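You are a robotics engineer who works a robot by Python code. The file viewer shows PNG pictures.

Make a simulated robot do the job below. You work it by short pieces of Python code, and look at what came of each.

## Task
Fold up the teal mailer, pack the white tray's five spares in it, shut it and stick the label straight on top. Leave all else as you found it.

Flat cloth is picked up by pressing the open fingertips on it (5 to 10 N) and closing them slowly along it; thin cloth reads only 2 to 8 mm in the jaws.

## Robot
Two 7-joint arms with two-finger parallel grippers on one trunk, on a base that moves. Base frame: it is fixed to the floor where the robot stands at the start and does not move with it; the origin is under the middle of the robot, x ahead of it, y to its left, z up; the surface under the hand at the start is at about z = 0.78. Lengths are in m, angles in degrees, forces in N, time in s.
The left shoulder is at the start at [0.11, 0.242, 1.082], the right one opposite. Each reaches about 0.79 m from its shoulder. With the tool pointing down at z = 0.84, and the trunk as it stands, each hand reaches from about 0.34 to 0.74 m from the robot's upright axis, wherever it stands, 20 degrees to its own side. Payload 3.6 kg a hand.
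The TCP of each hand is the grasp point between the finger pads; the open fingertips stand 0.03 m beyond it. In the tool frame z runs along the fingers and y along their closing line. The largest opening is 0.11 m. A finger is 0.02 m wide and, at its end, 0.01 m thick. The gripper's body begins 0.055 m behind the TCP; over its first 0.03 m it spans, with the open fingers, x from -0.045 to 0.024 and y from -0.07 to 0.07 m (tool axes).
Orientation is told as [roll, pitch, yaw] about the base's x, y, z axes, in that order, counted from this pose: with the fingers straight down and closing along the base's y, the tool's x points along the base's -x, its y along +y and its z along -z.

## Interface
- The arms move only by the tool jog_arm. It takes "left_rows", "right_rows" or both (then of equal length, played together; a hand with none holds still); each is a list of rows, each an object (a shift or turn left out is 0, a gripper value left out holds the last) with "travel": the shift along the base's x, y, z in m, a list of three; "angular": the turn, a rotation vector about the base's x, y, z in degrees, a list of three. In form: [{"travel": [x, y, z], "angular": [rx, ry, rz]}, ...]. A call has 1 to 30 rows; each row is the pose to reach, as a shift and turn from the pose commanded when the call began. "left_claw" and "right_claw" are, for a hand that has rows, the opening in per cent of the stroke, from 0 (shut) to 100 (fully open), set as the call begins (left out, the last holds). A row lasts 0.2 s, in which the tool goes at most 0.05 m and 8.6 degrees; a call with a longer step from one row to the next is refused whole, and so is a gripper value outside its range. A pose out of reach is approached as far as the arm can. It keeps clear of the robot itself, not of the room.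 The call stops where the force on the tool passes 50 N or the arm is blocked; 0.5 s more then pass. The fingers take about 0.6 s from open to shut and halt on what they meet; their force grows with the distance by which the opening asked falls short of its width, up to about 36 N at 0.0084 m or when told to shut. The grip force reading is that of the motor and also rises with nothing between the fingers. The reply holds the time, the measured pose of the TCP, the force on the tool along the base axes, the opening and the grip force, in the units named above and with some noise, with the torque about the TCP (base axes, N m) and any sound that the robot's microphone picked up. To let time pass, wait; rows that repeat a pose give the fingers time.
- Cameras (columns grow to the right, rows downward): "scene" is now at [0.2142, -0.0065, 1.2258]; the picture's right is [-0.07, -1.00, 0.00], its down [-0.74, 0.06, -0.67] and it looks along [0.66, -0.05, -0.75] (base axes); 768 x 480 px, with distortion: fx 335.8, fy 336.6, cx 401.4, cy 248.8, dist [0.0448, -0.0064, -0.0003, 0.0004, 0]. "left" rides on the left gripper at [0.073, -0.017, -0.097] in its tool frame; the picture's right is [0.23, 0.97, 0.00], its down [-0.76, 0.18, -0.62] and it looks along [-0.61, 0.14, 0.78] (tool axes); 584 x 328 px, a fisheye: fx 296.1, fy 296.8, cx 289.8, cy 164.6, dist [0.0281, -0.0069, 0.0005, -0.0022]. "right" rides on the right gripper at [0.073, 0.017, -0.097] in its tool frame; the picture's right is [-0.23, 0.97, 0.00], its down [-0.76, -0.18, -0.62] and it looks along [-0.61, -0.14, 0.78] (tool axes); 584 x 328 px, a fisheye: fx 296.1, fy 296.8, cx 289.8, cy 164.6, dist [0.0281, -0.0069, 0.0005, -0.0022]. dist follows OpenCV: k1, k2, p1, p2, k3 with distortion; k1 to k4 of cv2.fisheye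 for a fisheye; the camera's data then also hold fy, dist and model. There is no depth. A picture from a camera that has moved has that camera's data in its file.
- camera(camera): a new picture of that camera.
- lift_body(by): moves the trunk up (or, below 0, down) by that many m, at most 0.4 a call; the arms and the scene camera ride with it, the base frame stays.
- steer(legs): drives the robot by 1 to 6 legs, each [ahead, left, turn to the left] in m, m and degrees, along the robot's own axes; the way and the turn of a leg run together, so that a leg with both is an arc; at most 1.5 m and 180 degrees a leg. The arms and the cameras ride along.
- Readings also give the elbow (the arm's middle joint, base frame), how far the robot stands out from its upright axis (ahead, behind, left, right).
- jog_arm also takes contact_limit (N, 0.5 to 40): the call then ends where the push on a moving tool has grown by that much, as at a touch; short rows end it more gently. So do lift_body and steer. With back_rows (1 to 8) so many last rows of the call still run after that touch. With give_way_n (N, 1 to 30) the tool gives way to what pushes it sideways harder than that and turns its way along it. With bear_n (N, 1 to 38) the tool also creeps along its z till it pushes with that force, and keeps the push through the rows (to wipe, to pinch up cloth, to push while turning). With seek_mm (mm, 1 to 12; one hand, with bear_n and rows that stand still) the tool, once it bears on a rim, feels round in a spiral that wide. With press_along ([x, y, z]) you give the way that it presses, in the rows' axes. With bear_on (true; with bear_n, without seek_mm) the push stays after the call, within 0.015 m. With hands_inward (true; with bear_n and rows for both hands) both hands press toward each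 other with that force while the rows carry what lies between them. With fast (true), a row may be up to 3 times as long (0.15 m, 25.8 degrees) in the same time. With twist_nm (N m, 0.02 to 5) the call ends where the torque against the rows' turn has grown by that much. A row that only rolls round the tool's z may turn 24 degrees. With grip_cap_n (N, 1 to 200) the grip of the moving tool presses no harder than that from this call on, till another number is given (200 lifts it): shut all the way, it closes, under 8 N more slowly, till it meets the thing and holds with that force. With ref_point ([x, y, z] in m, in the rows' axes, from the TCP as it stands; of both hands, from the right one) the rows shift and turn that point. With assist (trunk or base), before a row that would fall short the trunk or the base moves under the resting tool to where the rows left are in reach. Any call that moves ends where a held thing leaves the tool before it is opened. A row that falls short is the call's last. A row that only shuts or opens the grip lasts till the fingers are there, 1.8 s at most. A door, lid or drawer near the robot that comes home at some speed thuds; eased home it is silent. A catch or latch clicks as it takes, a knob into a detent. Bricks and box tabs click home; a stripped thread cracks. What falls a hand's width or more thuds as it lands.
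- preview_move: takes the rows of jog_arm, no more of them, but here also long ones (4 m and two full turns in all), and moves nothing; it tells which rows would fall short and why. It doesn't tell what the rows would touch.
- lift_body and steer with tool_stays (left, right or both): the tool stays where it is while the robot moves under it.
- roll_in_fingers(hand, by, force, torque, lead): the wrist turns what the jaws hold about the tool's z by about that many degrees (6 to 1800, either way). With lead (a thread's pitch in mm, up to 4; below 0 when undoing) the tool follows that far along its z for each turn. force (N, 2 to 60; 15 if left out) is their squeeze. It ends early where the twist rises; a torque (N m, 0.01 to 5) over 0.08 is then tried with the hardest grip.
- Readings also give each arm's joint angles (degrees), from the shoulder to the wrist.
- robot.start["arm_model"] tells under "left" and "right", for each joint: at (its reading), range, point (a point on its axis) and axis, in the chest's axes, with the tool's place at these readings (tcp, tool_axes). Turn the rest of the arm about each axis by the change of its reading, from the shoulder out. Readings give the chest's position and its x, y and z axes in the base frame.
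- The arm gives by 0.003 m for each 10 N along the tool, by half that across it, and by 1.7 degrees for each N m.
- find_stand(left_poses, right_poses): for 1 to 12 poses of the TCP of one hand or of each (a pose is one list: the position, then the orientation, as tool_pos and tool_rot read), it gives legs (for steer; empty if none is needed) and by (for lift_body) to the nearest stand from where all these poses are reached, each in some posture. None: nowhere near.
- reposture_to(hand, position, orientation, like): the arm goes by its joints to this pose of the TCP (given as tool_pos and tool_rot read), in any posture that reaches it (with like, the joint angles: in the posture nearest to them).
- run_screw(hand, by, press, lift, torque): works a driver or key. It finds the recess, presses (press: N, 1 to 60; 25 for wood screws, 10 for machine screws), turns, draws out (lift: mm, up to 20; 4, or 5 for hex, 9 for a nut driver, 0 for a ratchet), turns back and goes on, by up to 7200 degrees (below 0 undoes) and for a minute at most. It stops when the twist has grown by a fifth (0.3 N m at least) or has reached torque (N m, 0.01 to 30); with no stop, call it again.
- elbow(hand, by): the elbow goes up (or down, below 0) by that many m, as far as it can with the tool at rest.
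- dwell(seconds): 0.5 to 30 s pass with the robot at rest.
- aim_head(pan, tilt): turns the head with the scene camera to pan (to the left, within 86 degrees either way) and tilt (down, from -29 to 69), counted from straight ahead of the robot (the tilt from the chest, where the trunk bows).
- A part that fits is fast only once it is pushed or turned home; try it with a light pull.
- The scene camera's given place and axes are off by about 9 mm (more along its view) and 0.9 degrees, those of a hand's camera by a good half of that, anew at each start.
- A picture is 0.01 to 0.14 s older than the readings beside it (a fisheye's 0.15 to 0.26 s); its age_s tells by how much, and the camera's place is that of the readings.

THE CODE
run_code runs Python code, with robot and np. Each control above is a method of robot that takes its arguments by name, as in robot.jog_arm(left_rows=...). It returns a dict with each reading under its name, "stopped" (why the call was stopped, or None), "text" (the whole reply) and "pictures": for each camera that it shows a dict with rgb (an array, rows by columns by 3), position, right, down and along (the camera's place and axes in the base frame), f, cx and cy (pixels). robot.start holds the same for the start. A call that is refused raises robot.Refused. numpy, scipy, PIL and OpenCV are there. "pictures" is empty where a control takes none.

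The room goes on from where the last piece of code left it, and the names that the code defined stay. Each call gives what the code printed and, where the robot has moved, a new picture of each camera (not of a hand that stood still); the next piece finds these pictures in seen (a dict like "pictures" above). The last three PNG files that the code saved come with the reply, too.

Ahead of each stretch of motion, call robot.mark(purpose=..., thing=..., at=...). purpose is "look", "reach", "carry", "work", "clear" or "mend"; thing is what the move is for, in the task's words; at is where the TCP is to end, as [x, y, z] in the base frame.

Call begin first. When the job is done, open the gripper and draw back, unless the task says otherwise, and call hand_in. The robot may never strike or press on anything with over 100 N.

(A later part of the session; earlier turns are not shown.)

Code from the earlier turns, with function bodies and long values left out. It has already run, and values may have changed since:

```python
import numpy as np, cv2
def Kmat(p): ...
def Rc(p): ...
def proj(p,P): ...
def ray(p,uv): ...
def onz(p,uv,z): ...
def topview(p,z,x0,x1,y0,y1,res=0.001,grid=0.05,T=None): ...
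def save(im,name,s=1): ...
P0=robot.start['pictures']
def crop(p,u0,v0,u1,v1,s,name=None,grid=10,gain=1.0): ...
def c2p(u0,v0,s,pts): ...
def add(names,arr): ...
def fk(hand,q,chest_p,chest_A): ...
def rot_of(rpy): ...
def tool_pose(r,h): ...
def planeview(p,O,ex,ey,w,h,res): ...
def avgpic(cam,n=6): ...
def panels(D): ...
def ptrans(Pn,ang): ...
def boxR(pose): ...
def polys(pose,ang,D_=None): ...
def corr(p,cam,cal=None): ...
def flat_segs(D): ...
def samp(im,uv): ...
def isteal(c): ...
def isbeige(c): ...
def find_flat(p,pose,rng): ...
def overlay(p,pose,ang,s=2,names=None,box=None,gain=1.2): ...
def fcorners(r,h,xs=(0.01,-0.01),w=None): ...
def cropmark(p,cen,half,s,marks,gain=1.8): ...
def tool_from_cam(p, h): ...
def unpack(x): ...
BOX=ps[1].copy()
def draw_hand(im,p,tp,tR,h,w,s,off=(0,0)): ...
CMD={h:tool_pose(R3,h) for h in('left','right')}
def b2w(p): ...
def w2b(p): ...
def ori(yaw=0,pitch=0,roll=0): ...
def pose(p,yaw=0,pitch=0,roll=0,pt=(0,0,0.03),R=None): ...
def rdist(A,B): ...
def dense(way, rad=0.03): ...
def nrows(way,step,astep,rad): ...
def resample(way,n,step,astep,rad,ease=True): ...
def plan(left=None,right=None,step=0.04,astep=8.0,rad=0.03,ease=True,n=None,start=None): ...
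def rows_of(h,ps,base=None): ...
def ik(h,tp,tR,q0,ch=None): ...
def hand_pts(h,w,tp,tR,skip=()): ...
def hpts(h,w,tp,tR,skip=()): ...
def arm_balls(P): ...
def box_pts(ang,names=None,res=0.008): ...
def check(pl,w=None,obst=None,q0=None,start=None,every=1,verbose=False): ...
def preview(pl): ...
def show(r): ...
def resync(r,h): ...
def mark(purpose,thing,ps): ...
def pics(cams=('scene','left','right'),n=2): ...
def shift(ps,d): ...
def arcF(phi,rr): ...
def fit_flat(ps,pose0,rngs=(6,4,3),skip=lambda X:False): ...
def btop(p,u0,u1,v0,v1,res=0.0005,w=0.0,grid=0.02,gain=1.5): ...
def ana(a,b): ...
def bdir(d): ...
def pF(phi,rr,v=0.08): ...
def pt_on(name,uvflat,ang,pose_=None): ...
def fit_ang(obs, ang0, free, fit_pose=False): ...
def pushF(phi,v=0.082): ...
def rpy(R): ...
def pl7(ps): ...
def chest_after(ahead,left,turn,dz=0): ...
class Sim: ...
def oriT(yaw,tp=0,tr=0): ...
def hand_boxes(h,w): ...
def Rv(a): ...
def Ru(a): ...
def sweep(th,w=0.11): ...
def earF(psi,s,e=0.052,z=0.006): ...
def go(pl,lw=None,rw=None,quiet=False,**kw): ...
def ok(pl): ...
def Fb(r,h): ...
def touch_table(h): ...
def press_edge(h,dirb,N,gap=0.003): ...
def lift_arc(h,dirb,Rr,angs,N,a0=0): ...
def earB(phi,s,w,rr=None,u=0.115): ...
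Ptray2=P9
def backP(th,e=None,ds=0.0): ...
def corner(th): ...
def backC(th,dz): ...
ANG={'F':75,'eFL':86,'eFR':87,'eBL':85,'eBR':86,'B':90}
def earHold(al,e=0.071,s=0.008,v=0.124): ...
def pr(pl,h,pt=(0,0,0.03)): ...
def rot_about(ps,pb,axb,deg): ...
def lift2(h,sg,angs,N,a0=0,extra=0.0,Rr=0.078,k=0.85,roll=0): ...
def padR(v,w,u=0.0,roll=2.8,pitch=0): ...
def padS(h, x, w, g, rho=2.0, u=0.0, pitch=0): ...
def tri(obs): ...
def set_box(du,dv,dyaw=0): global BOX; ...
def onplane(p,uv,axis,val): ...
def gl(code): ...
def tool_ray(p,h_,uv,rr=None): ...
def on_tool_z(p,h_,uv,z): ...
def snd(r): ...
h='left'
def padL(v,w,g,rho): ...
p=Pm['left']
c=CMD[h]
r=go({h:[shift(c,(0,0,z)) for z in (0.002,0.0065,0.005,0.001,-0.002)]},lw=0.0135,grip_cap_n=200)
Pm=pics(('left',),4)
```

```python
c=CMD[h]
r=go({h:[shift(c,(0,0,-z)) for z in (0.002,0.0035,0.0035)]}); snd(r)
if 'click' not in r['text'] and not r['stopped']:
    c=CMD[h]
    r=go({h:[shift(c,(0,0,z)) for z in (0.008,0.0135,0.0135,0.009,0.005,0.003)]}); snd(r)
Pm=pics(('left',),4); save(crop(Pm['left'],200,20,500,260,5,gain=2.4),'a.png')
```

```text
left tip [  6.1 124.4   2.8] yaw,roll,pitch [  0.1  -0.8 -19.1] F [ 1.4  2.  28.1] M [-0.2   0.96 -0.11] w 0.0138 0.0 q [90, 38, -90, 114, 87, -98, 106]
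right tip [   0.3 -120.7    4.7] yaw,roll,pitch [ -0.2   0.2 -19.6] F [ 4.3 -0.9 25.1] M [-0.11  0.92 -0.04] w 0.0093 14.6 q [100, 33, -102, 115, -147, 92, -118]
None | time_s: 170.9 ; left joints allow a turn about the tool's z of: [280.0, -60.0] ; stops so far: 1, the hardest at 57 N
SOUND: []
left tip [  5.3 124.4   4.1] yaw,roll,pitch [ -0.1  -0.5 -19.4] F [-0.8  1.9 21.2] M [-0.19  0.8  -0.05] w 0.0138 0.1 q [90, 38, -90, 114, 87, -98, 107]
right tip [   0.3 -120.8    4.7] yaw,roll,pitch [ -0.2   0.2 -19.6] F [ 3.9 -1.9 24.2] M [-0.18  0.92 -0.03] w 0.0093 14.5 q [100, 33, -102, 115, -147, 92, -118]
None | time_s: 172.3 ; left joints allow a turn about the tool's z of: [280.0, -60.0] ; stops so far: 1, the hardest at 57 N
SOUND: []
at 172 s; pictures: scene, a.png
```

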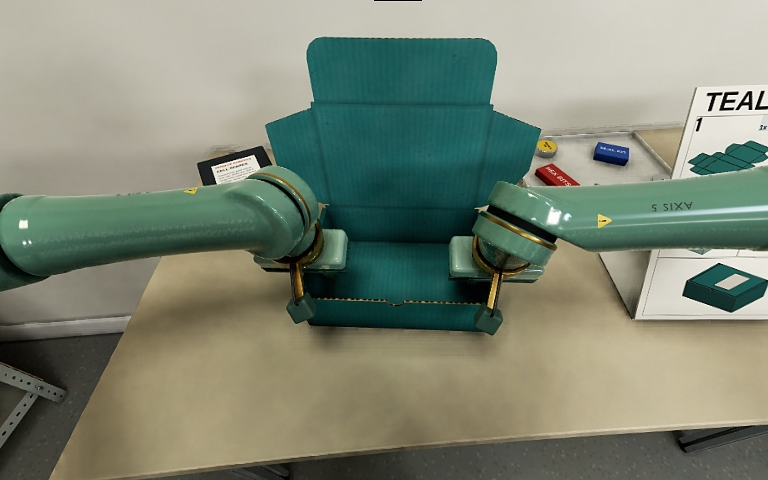

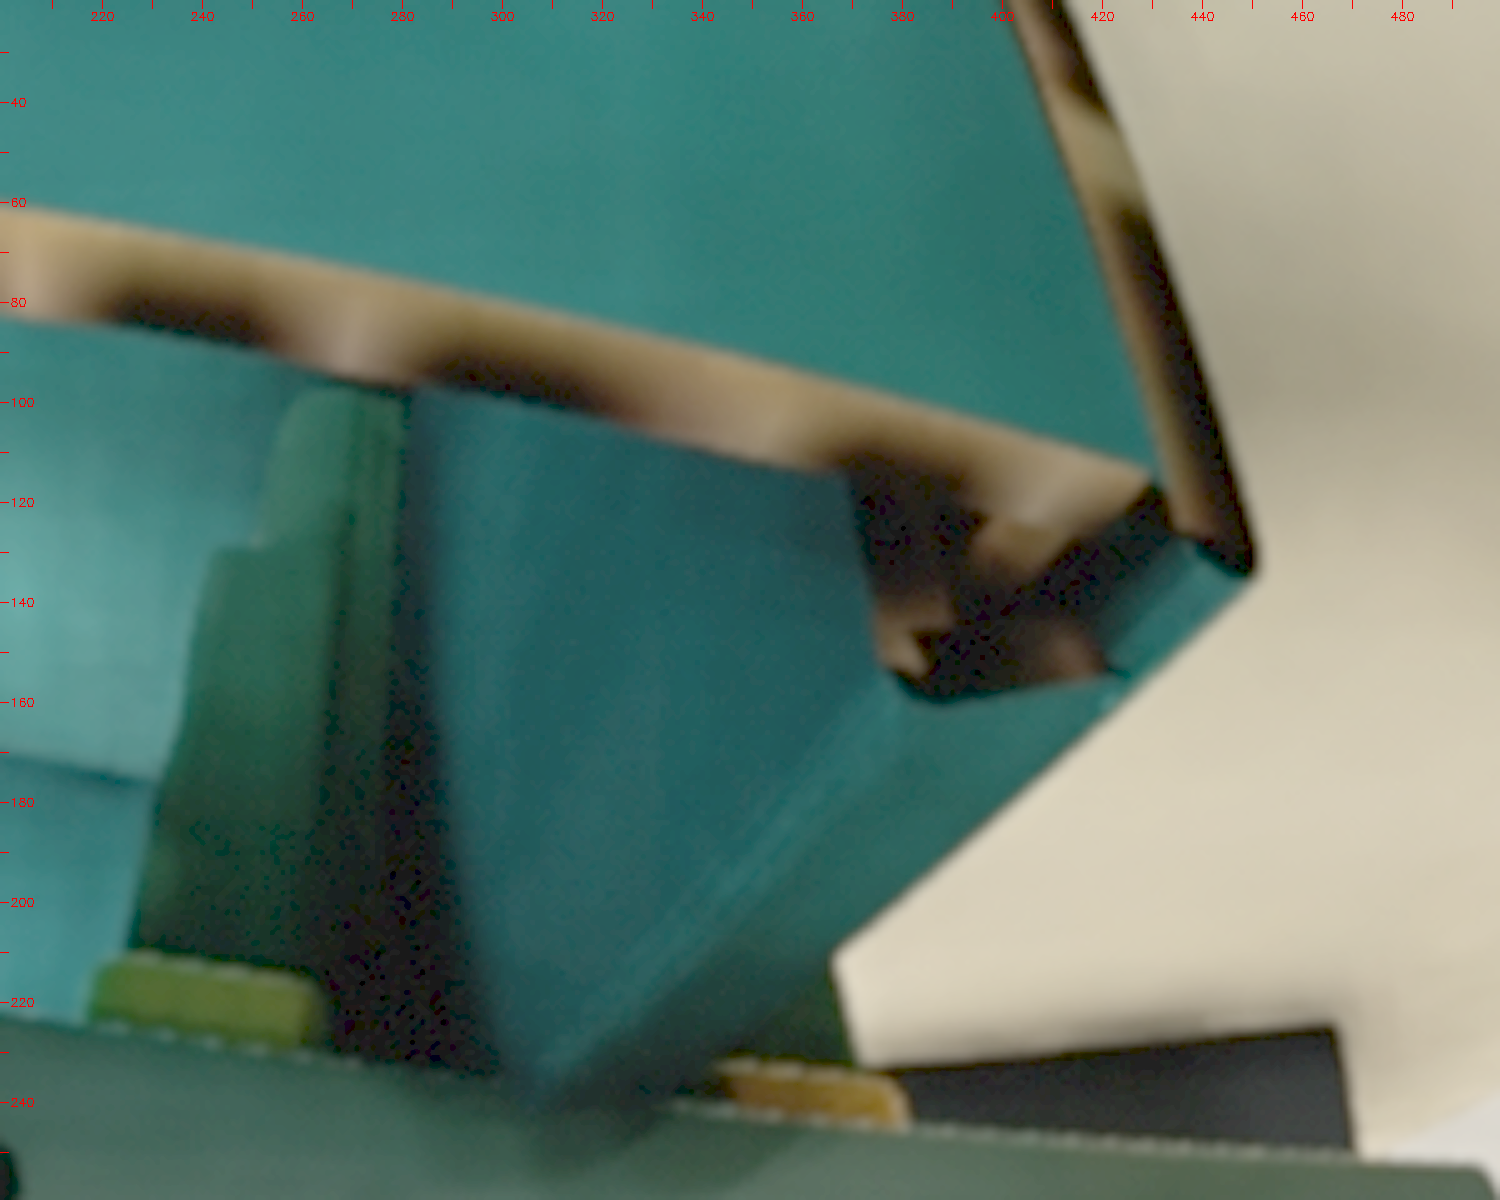

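```python
c=CMD[h]
r=go({h:[shift(c,(0,0,z)) for z in (0.006,0.009,0.008,0.004,0.001,-0.001)]},lw=0.0105); snd(r)
Pm=pics(('left',),4); save(crop(Pm['left'],200,20,500,260,5,gain=2.4),'a.png')
```

```text
left tip [  6.1 125.    5.7] yaw,roll,pitch [ -0.3  -0.  -19.1] F [0.2 1.  2.4] M [-0.07  0.14 -0.06] w 0.0138 0.4 q [90, 38, -90, 114, 88, -99, 107]
right tip [   0.3 -120.9    4.7] yaw,roll,pitch [ -0.2   0.2 -19.6] F [ 1.9  0.9 22. ] M [-0.12  0.84 -0.16] w 0.0093 15.0 q [100, 33, -102, 116, -147, 92, -118]
stopped in row 5 (left hand): the held thing left the tool; the commanded pose is now the measured one | time_s: 173.6 ; left joints allow a turn about the tool's z of: [280.0, -60.0] ; stops so far: 1, the hardest at 57 N ; stopped in row 5 (left hand): the held thing left the tool; the commanded pose is now the measured one
SOUND: ['stopped in row 5 (left hand): the held thing left the tool; the commanded pose is now the measured one']
at 174 s; pictures: scene, left, a.png
```

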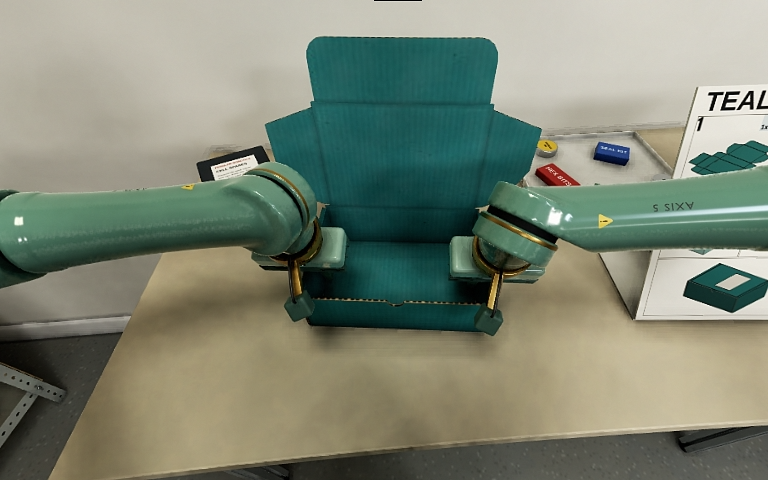

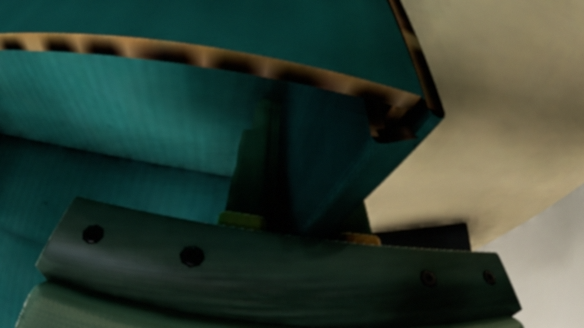

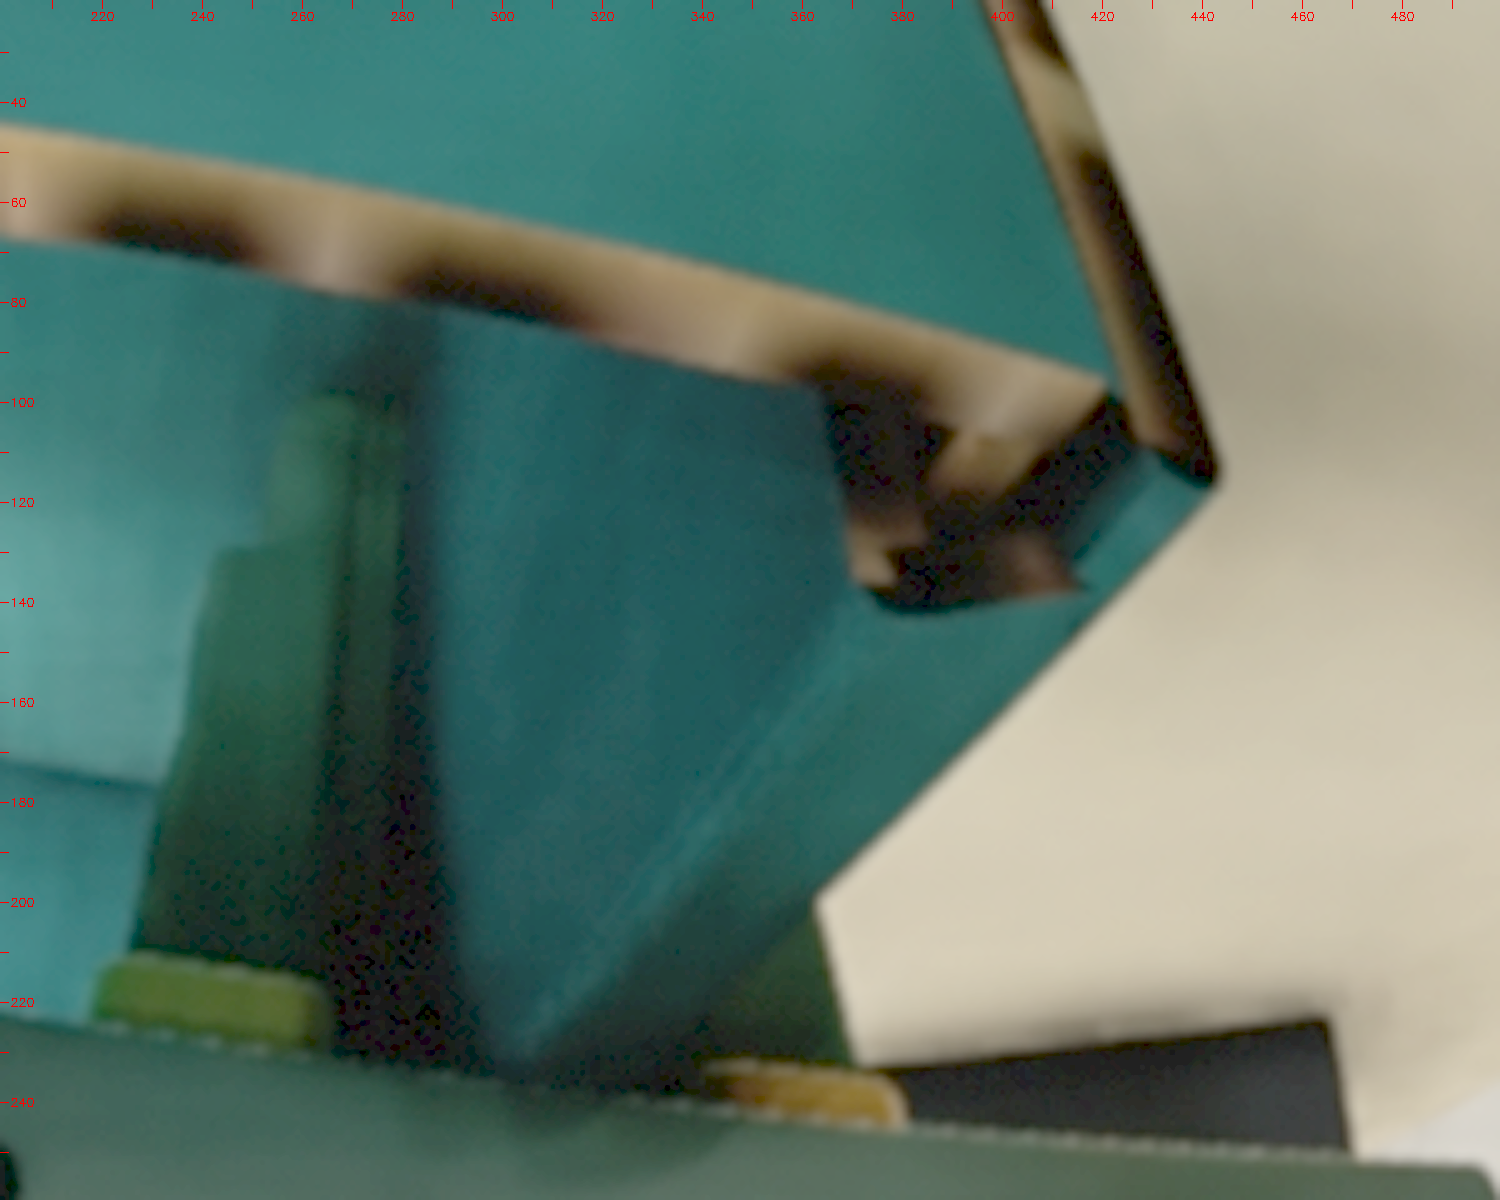

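```python
c=CMD[h]
r=go({h:[c]},lw=0.0100); snd(r)
Pm=pics(('left',),4); save(crop(Pm['left'],200,20,500,260,5,gain=2.4),'a.png')
```

```text
left tip [  6.  124.9   5.7] yaw,roll,pitch [ -0.1  -0.6 -18.8] F [-0.4 -2.   3.5] M [-0.01  0.09  0.02] w 0.0109 0.7 q [90, 38, -90, 114, 88, -98, 107]
right tip [   0.3 -120.9    4.7] yaw,roll,pitch [ -0.2   0.2 -19.6] F [ 1.8  1.7 22.7] M [-0.17  0.81 -0.14] w 0.0093 13.8 q [100, 33, -102, 116, -147, 92, -118]
None | time_s: 174.1 ; left joints allow a turn about the tool's z of: [280.0, -60.0] ; stops so far: 1, the hardest at 57 N
SOUND: []
at 174 s; pictures: scene, a.png
```

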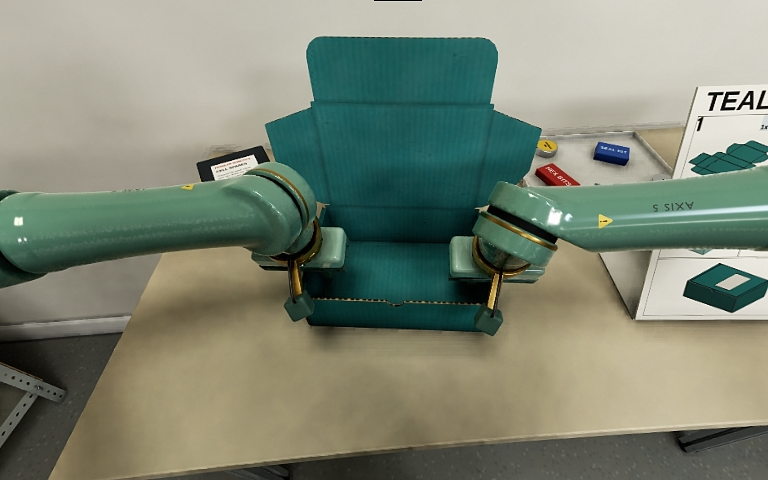

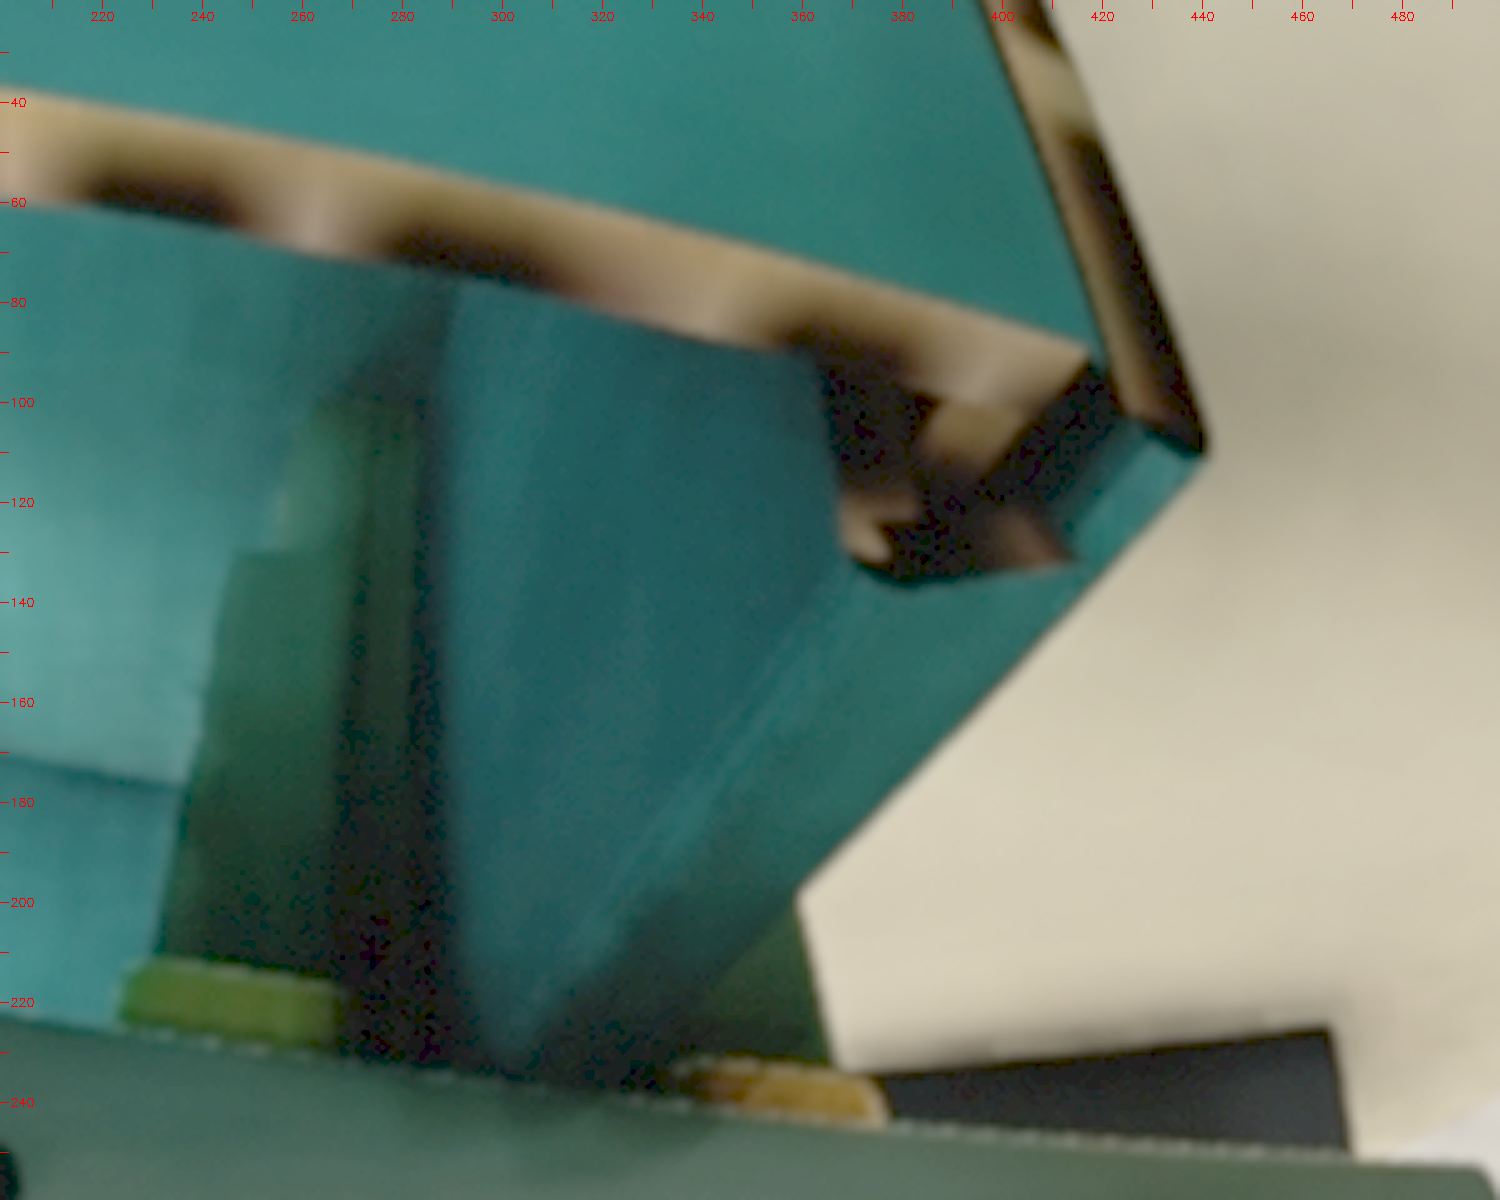

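```python
c=CMD[h]
r=go({h:[shift(c,(0,0,-z)) for z in (0.003,0.006,0.008,0.008)]}); snd(r)
Pm=pics(('left',),4); save(crop(Pm['left'],200,20,500,260,5,gain=2.4),'a.png')
```

```text
left tip [  5.1 124.2   4.8] yaw,roll,pitch [ -0.   -0.5 -18.7] F [ 0.5  0.5 16.2] M [-0.13  0.65 -0.03] w 0.0109 0.7 q [90, 38, -90, 114, 88, -98, 107]
right tip [   0.3 -120.9    4.7] yaw,roll,pitch [ -0.2   0.2 -19.6] F [ 2.7  1.2 22.8] M [-0.16  0.8  -0.11] w 0.0093 13.9 q [100, 33, -102, 115, -147, 92, -118]
None | time_s: 175.0 ; left joints allow a turn about the tool's z of: [280.0, -60.0] ; stops so far: 1, the hardest at 57 N
SOUND: []
at 175 s; pictures: scene, a.png
```

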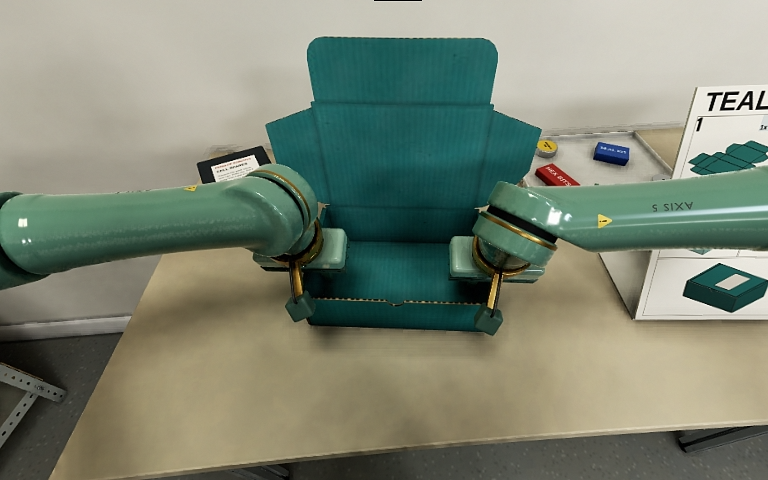

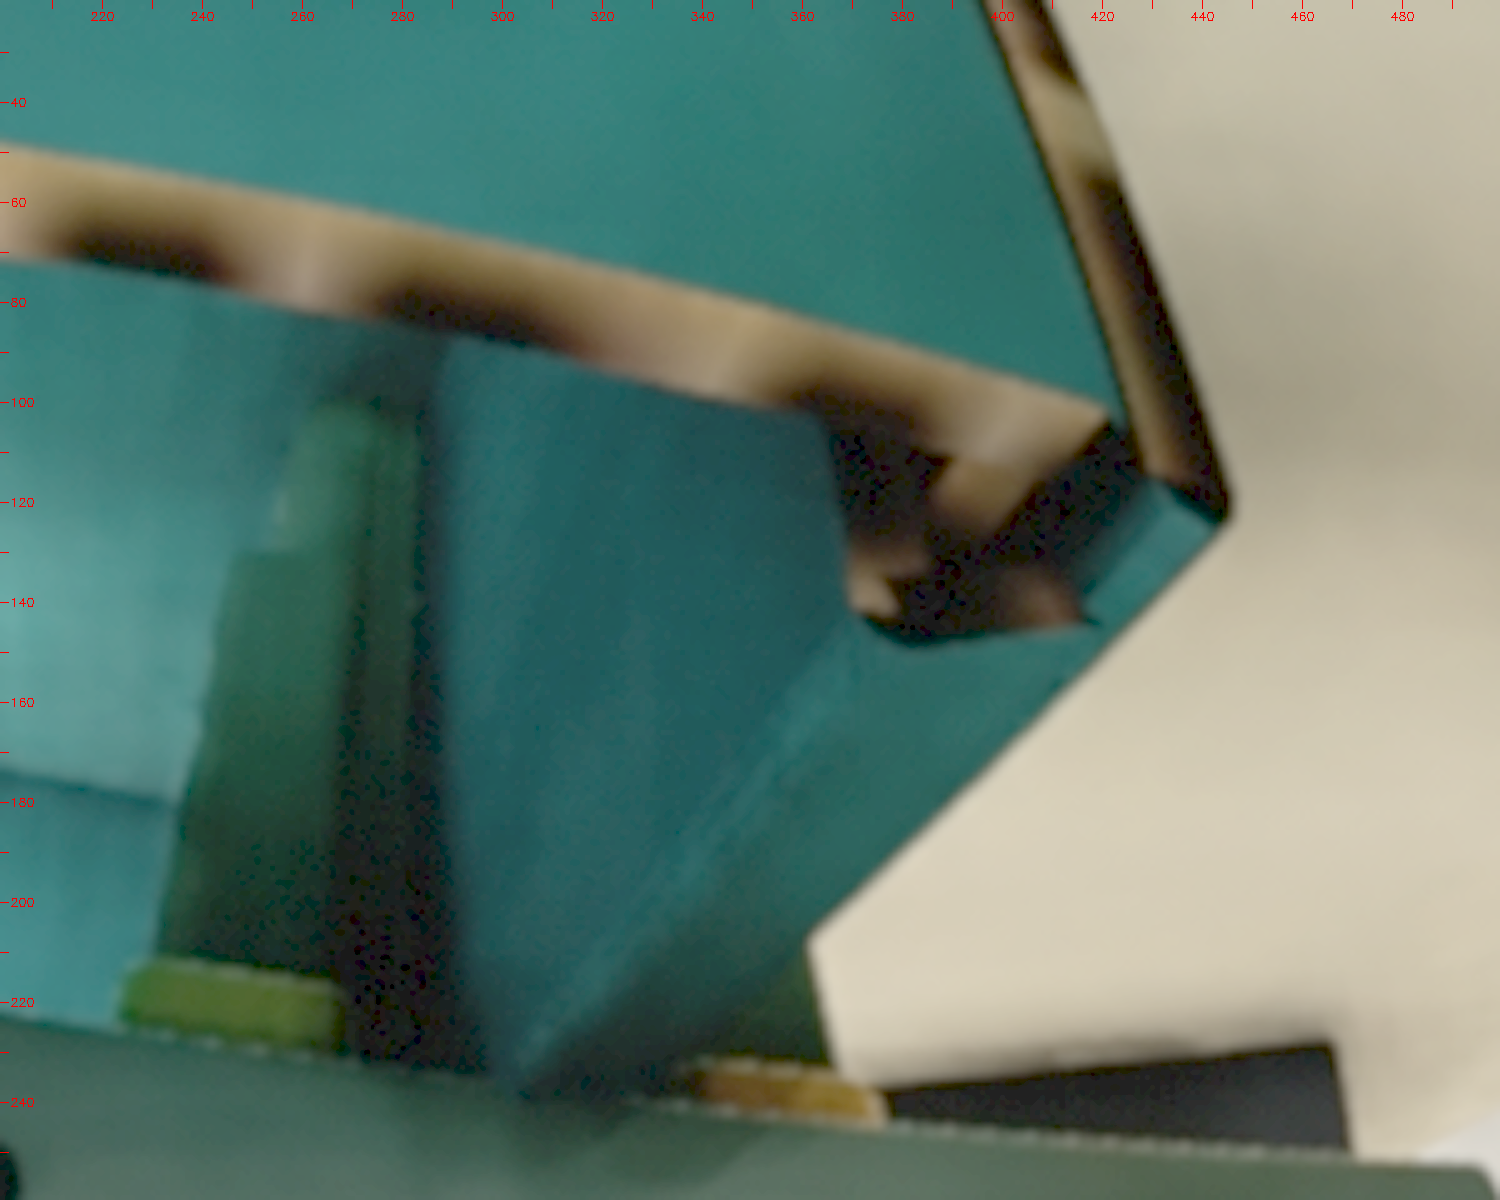

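```python
c=CMD[h]
r=go({h:[shift(c,(0,0,-z)) for z in (0.003,0.006,0.008,0.008)]},bear_n=38,press_along=[0,0,-1]); snd(r)
Pm=pics(('left',),4); save(crop(Pm['left'],200,20,500,260,5,gain=2.4),'a.png')
```

```text
left tip [  6.3 124.8   3. ] yaw,roll,pitch [ -0.   -0.6 -18.7] F [ 0.8  2.  39.9] M [-0.18  0.91 -0.03] w 0.0108 0.1 q [90, 38, -90, 114, 88, -98, 106]
right tip [   0.3 -120.9    4.7] yaw,roll,pitch [ -0.2   0.2 -19.6] F [ 6.6  0.1 25.7] M [-0.21  0.94 -0.14] w 0.0093 14.7 q [100, 33, -102, 115, -147, 92, -118]
None | time_s: 176.0 ; left joints allow a turn about the tool's z of: [280.0, -60.0] ; stops so far: 1, the hardest at 57 N
SOUND: []
at 176 s; pictures: scene, a.png
```

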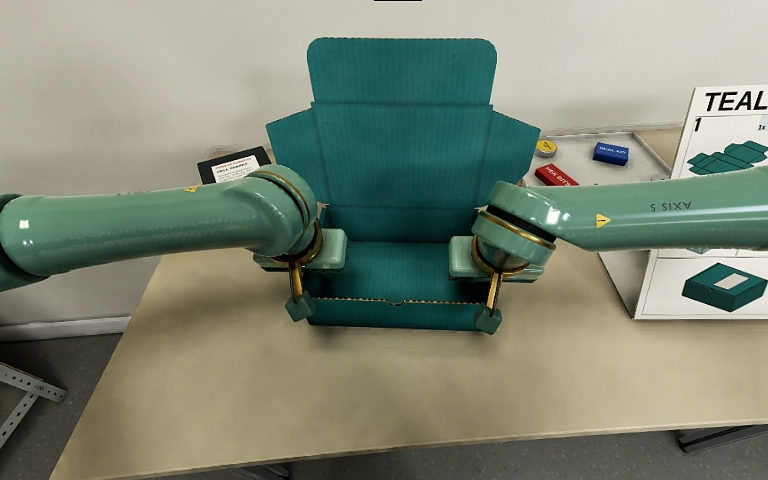

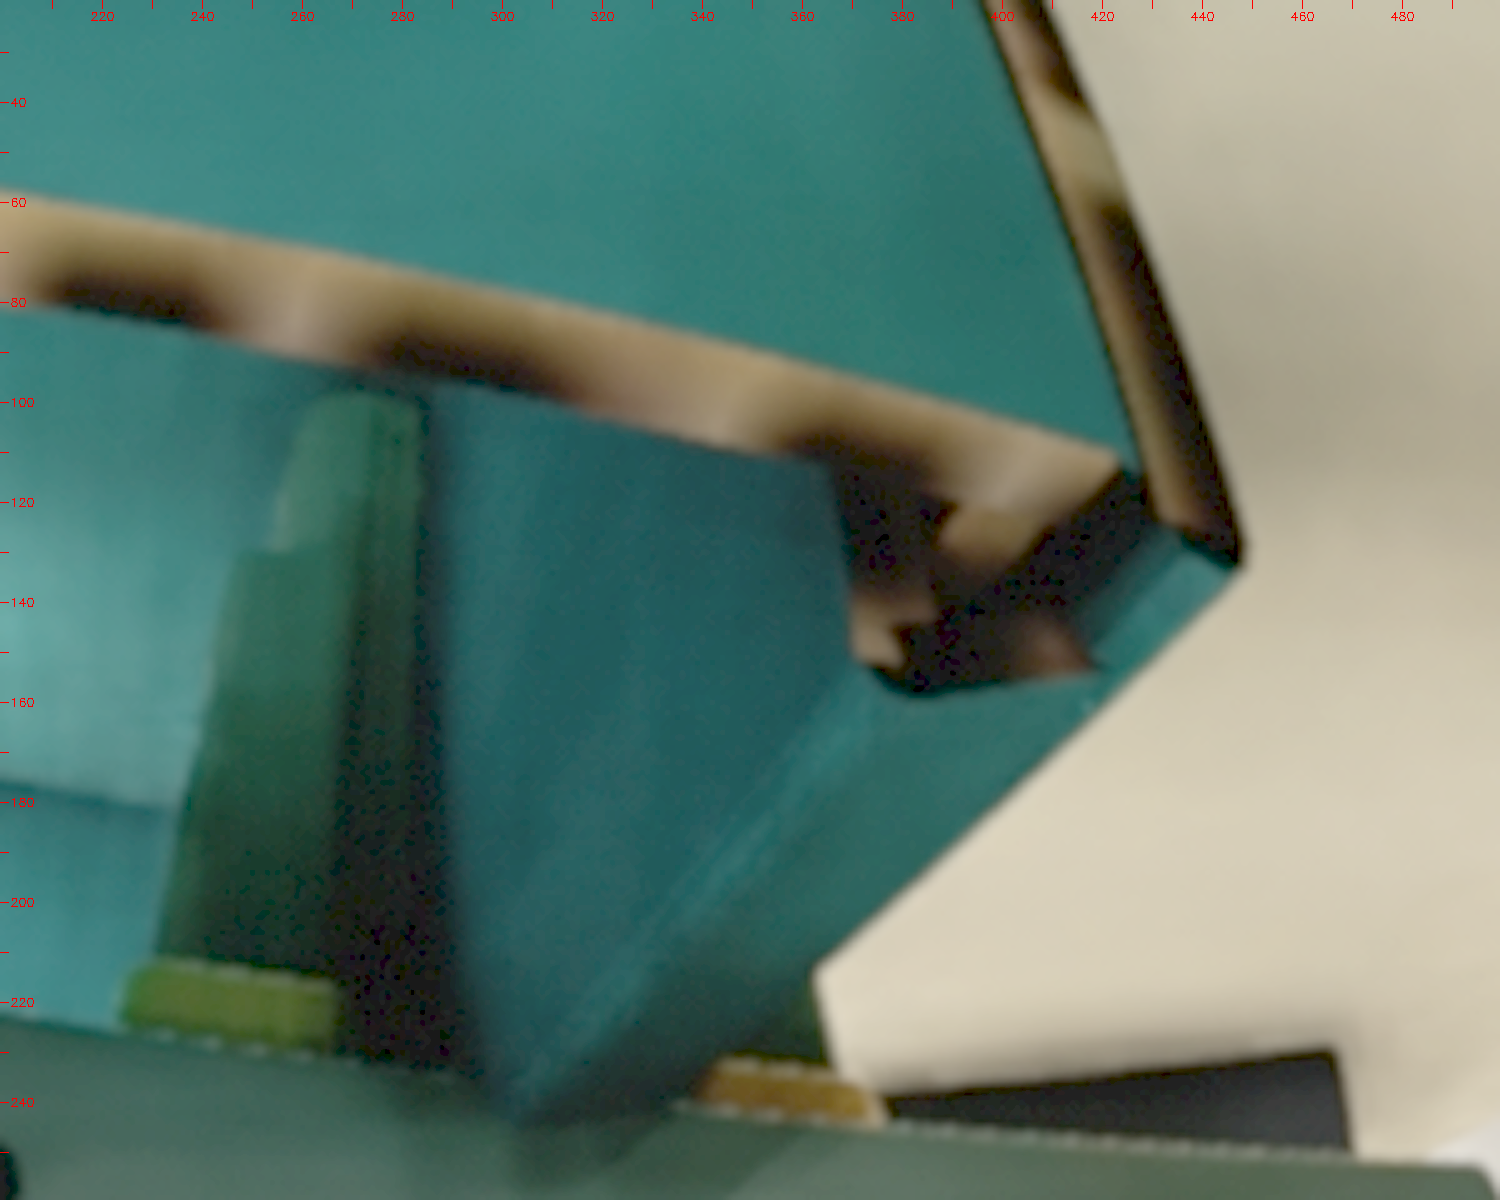

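```python
c=CMD[h]; a_=w2b(c[0]+c[1]@[0.024,0,-0.055]); print(a_.round(4), w2b(c[0]+c[1]@[0,0,.03]).round(4))
rows=[shift(rot_about(c,a_,(0,1,0),-a),(0,0,z)) for a,z in((1.5,0.003),(3.5,0.004),(5,0.003),(5.5,0.002),(5.5,0.002))]
print(ok({h:rows}))
tp,tR=rows[-1]; Q=w2b(hpts(h,0.011,tp,tR,('body','wrist','tip','finger'))); print(Q.min(0).round(3),Q.max(0).round(3), Q[Q[:,2]<0.072].max(0).round(3))
r=go({h:rows},bear_n=28,press_along=[0,0,-1]); snd(r)
Pm=pics(('left',),4); save(crop(Pm['left'],200,40,500,280,5,gain=2.4),'a.png')
```

```text
[-0.043   0.1248  0.0636] [ 0.0086  0.1248 -0.0081]
True
[-0.139  0.086  0.065] [-0.081  0.127  0.131] [-0.106  0.121  0.072]
left tip [ 10.5 124.2   8.1] yaw,roll,pitch [ -0.   -0.8 -23.1] F [ 2.2  1.7 29.3] M [-0.05  1.35  0.  ] w 0.0104 0.7 q [89, 39, -90, 116, 82, -97, 108]
right tip [   0.2 -120.9    4.7] yaw,roll,pitch [ -0.2   0.2 -19.6] F [ 5.2 -0.4 25.5] M [-0.12  0.91 -0.08] w 0.0093 14.3 q [100, 33, -102, 115, -147, 92, -118]
None | time_s: 177.2 ; left joints allow a turn about the tool's z of: [290.0, -60.0] ; stops so far: 1, the hardest at 57 N
SOUND: []
at 177 s; pictures: scene, left, a.png
```

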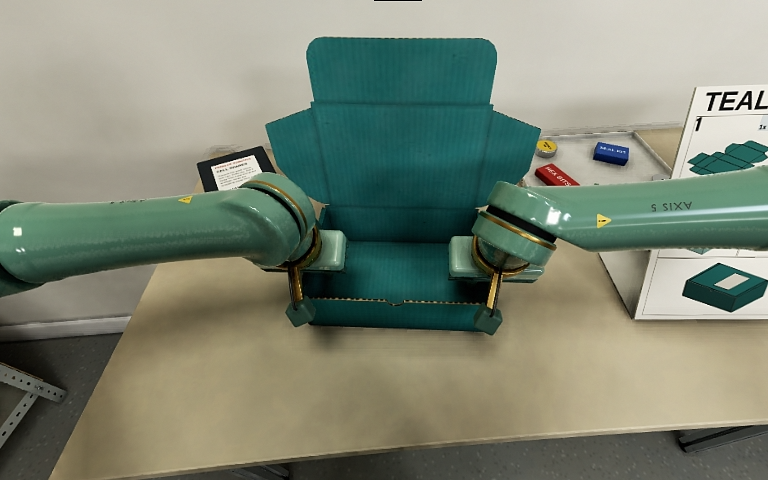

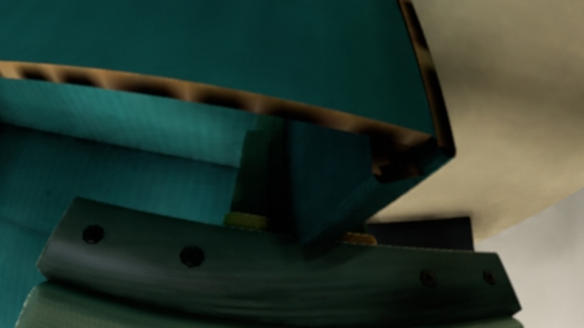

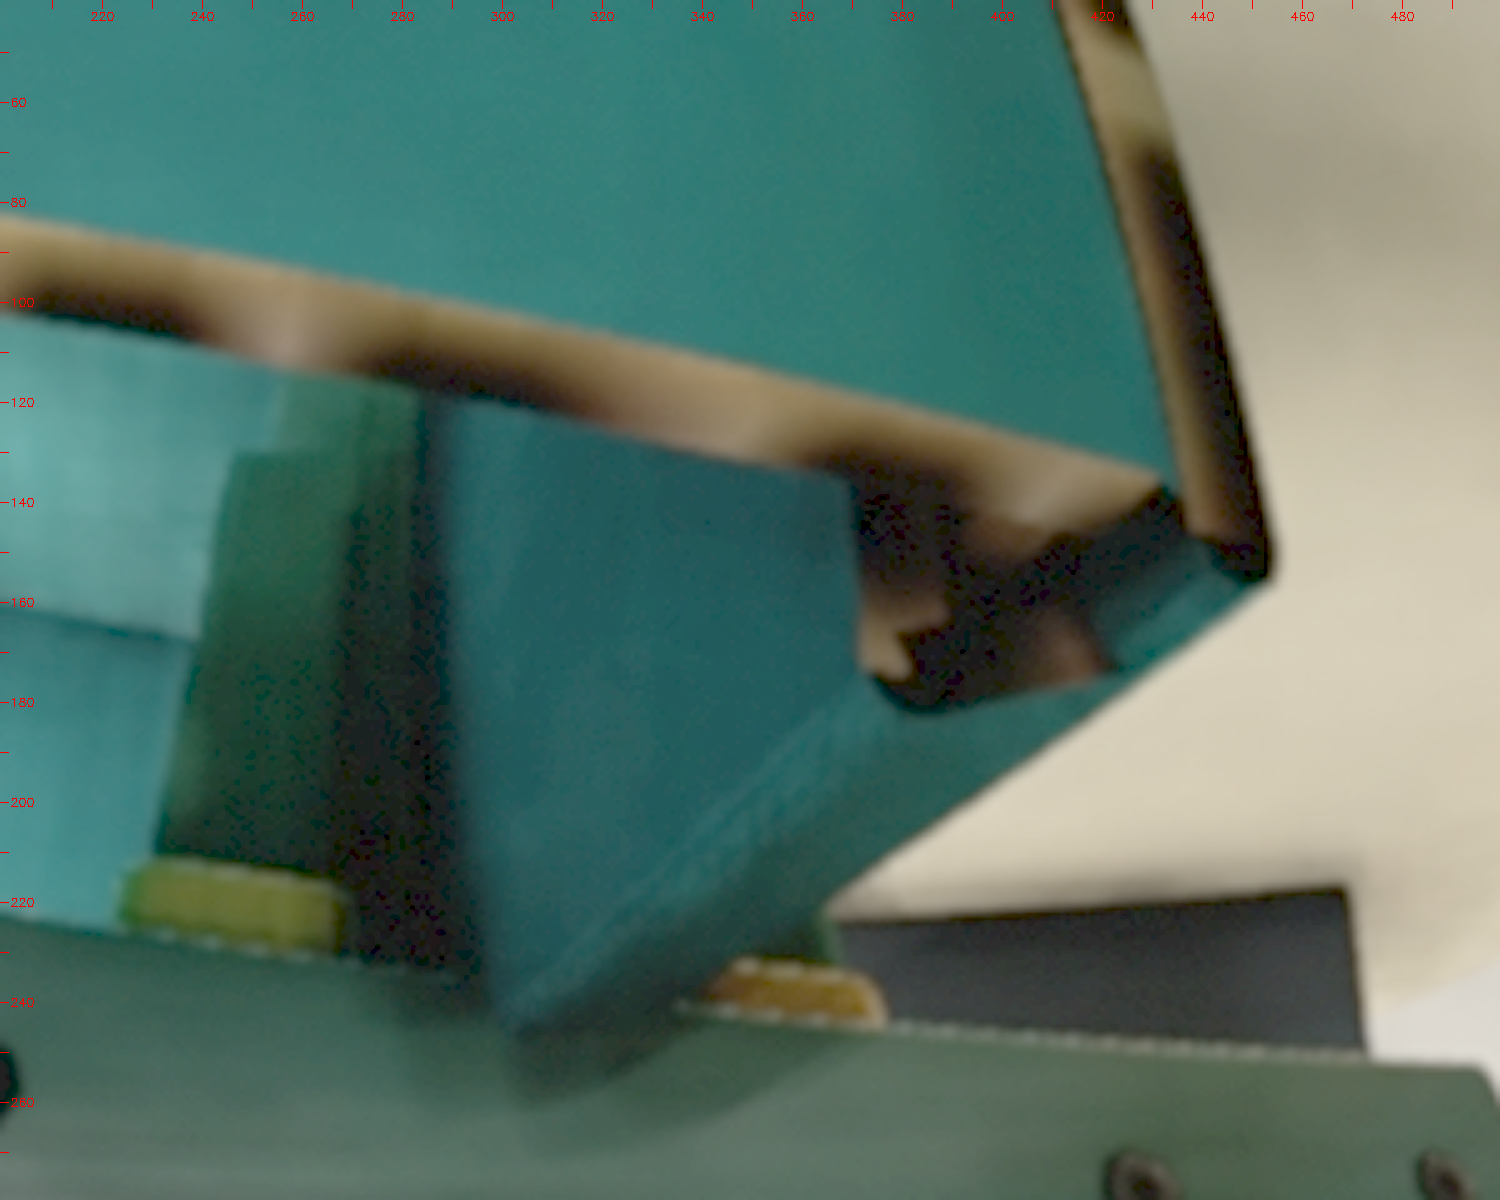

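```python
c=CMD[h]
r=go({h:[shift(c,(0,0,z)) for z in (0.006,0.0105,0.0105)]},lw=0.0,grip_cap_n=6); snd(r)
c=CMD[h]
if 'click' not in r['text']:
    r=go({h:[shift(c,(0,0,-z)) for z in (0.004,0.008,0.011,0.011)]},bear_n=33,press_along=[0,0,-1]); snd(r)
Pm=pics(('left',),4); save(crop(Pm['left'],200,40,500,280,5,gain=2.4),'a.png')
```

```text
left tip [ 10.3 124.8   8.5] yaw,roll,pitch [ -0.3  -0.3 -23. ] F [-0.2 -0.8  6.9] M [ 0.16  0.94 -0.01] w 0.0093 12.8 q [89, 38, -90, 116, 83, -98, 108]
right tip [   0.2 -120.9    4.7] yaw,roll,pitch [ -0.2   0.2 -19.6] F [ 1.9  0.8 22.3] M [-0.13  0.74 -0.16] w 0.0093 14.9 q [100, 33, -102, 116, -147, 92, -118]
None | time_s: 177.9 ; left joints allow a turn about the tool's z of: [280.0, -60.0] ; stops so far: 1, the hardest at 57 N
SOUND: []
left tip [ 10.6 124.8   7.7] yaw,roll,pitch [ -0.2  -0.3 -23.3] F [-0.9  2.6 35.3] M [0.22 1.23 0.05] w 0.0094 13.6 q [89, 38, -90, 116, 82, -98, 108]
right tip [   0.2 -120.9    4.7] yaw,roll,pitch [ -0.3   0.2 -19.6] F [ 5.  -0.2 24.6] M [-0.18  0.91 -0.1 ] w 0.0093 13.8 q [100, 33, -102, 115, -147, 92, -118]
None | time_s: 179.0 ; left joints allow a turn about the tool's z of: [290.0, -60.0] ; heard: click, click ; stops so far: 1, the hardest at 57 N
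SOUND: ['heard: click, click']
at 179 s; pictures: scene, a.png
```

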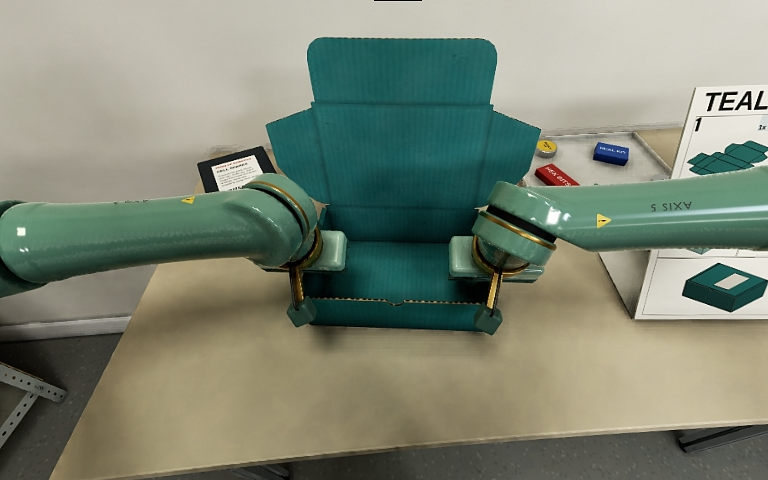

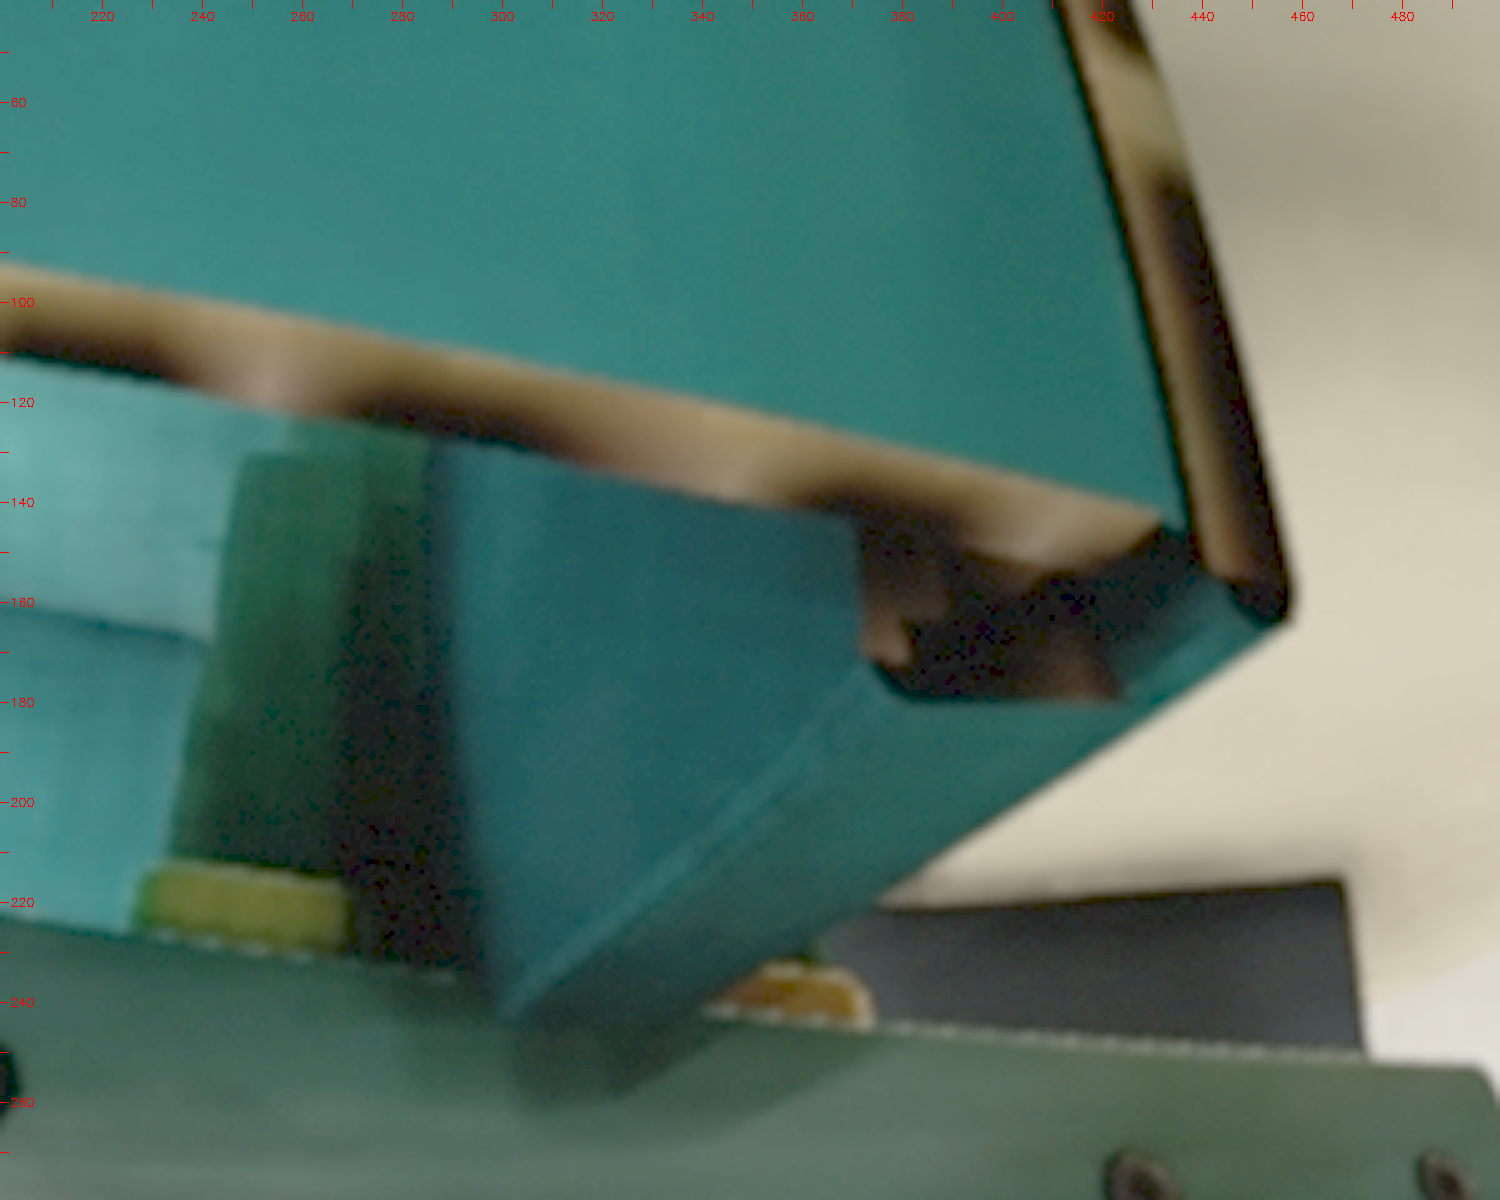

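```python
ANG.update({'oL':90,'sL':80,'iL':100,'oR':90,'sR':80,'iR':100,'B':87,'eFL':90,'eBL':90,'eFR':90,'eBR':90})
Pcur=pics(('scene',),8)
for nm in ('P0','Ptray','Ptray2','P10','P11','P4'):
    o=globals()[nm]; print(nm,type(o),list(o.keys()) if isinstance(o,dict) else '')
    for k,v_ in (o.items() if 'rgb' not in o else [('',o)]):
        print('  ',k,np.round(w2b(np.array(v_['position'])),3),np.round(np.array(v_['along'])@boxR(BOX),2))
save(crop(Pcur['scene'],500,110,700,230,7,gain=1.2),'a.png')
save(crop(Ptray2['scene'],0,0,768,480,2,gain=1.1),'b.png')
save(crop(P0['scene'],0,0,768,480,2,gain=1.1),'c.png')
```

```text
P0 <class 'dict'> ['scene', 'right', 'left']
   scene [-0.27   0.139  0.443] [ 0.63 -0.22 -0.75]
   right [-0.166 -0.083  0.265] [ 0.55 -0.29 -0.78]
   left [-0.021  0.223  0.228] [ 0.62 -0.02 -0.78]
Ptray <class 'dict'> ['scene', 'right']
   scene [-0.306 -0.017  0.447] [ 0.64  0.03 -0.77]
   right [ 0.049 -0.152  0.125] [ 0.61 -0.08 -0.79]
Ptray2 <class 'dict'> ['scene', 'left', 'right']
   scene [-0.306 -0.016  0.447] [ 0.64  0.03 -0.77]
   left [-0.071  0.049  0.125] [ 0.62  0.16 -0.77]
   right [-0.069 -0.016  0.13 ] [-0.13 -0.62 -0.78]
P10 <class 'dict'> ['scene', 'left', 'right']
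   scene [-0.306 -0.016  0.447] [ 0.64  0.03 -0.77]
   left [-0.071  0.049  0.125] [ 0.62  0.16 -0.77]
   right [-0.044 -0.098  0.234] [-0.12 -0.61 -0.78]
P11 <class 'dict'> ['scene', 'left', 'right']
   scene [-0.306 -0.016  0.447] [ 0.64  0.03 -0.77]
   left [-0.073  0.049  0.125] [ 0.61  0.15 -0.77]
   right [ 0.083 -0.057  0.21 ] [-0.18 -0.61 -0.77]
P4 <class 'dict'> ['scene', 'left', 'right']
   scene [-0.304 -0.016  0.445] [ 0.64  0.03 -0.77]
   left [-0.163  0.153  0.124] [ 0.22 -0.61 -0.77]
   right [-0.05  -0.025  0.123] [ 0.57 -0.27 -0.78]
at 179 s; pictures: a.png, b.png, c.png
```

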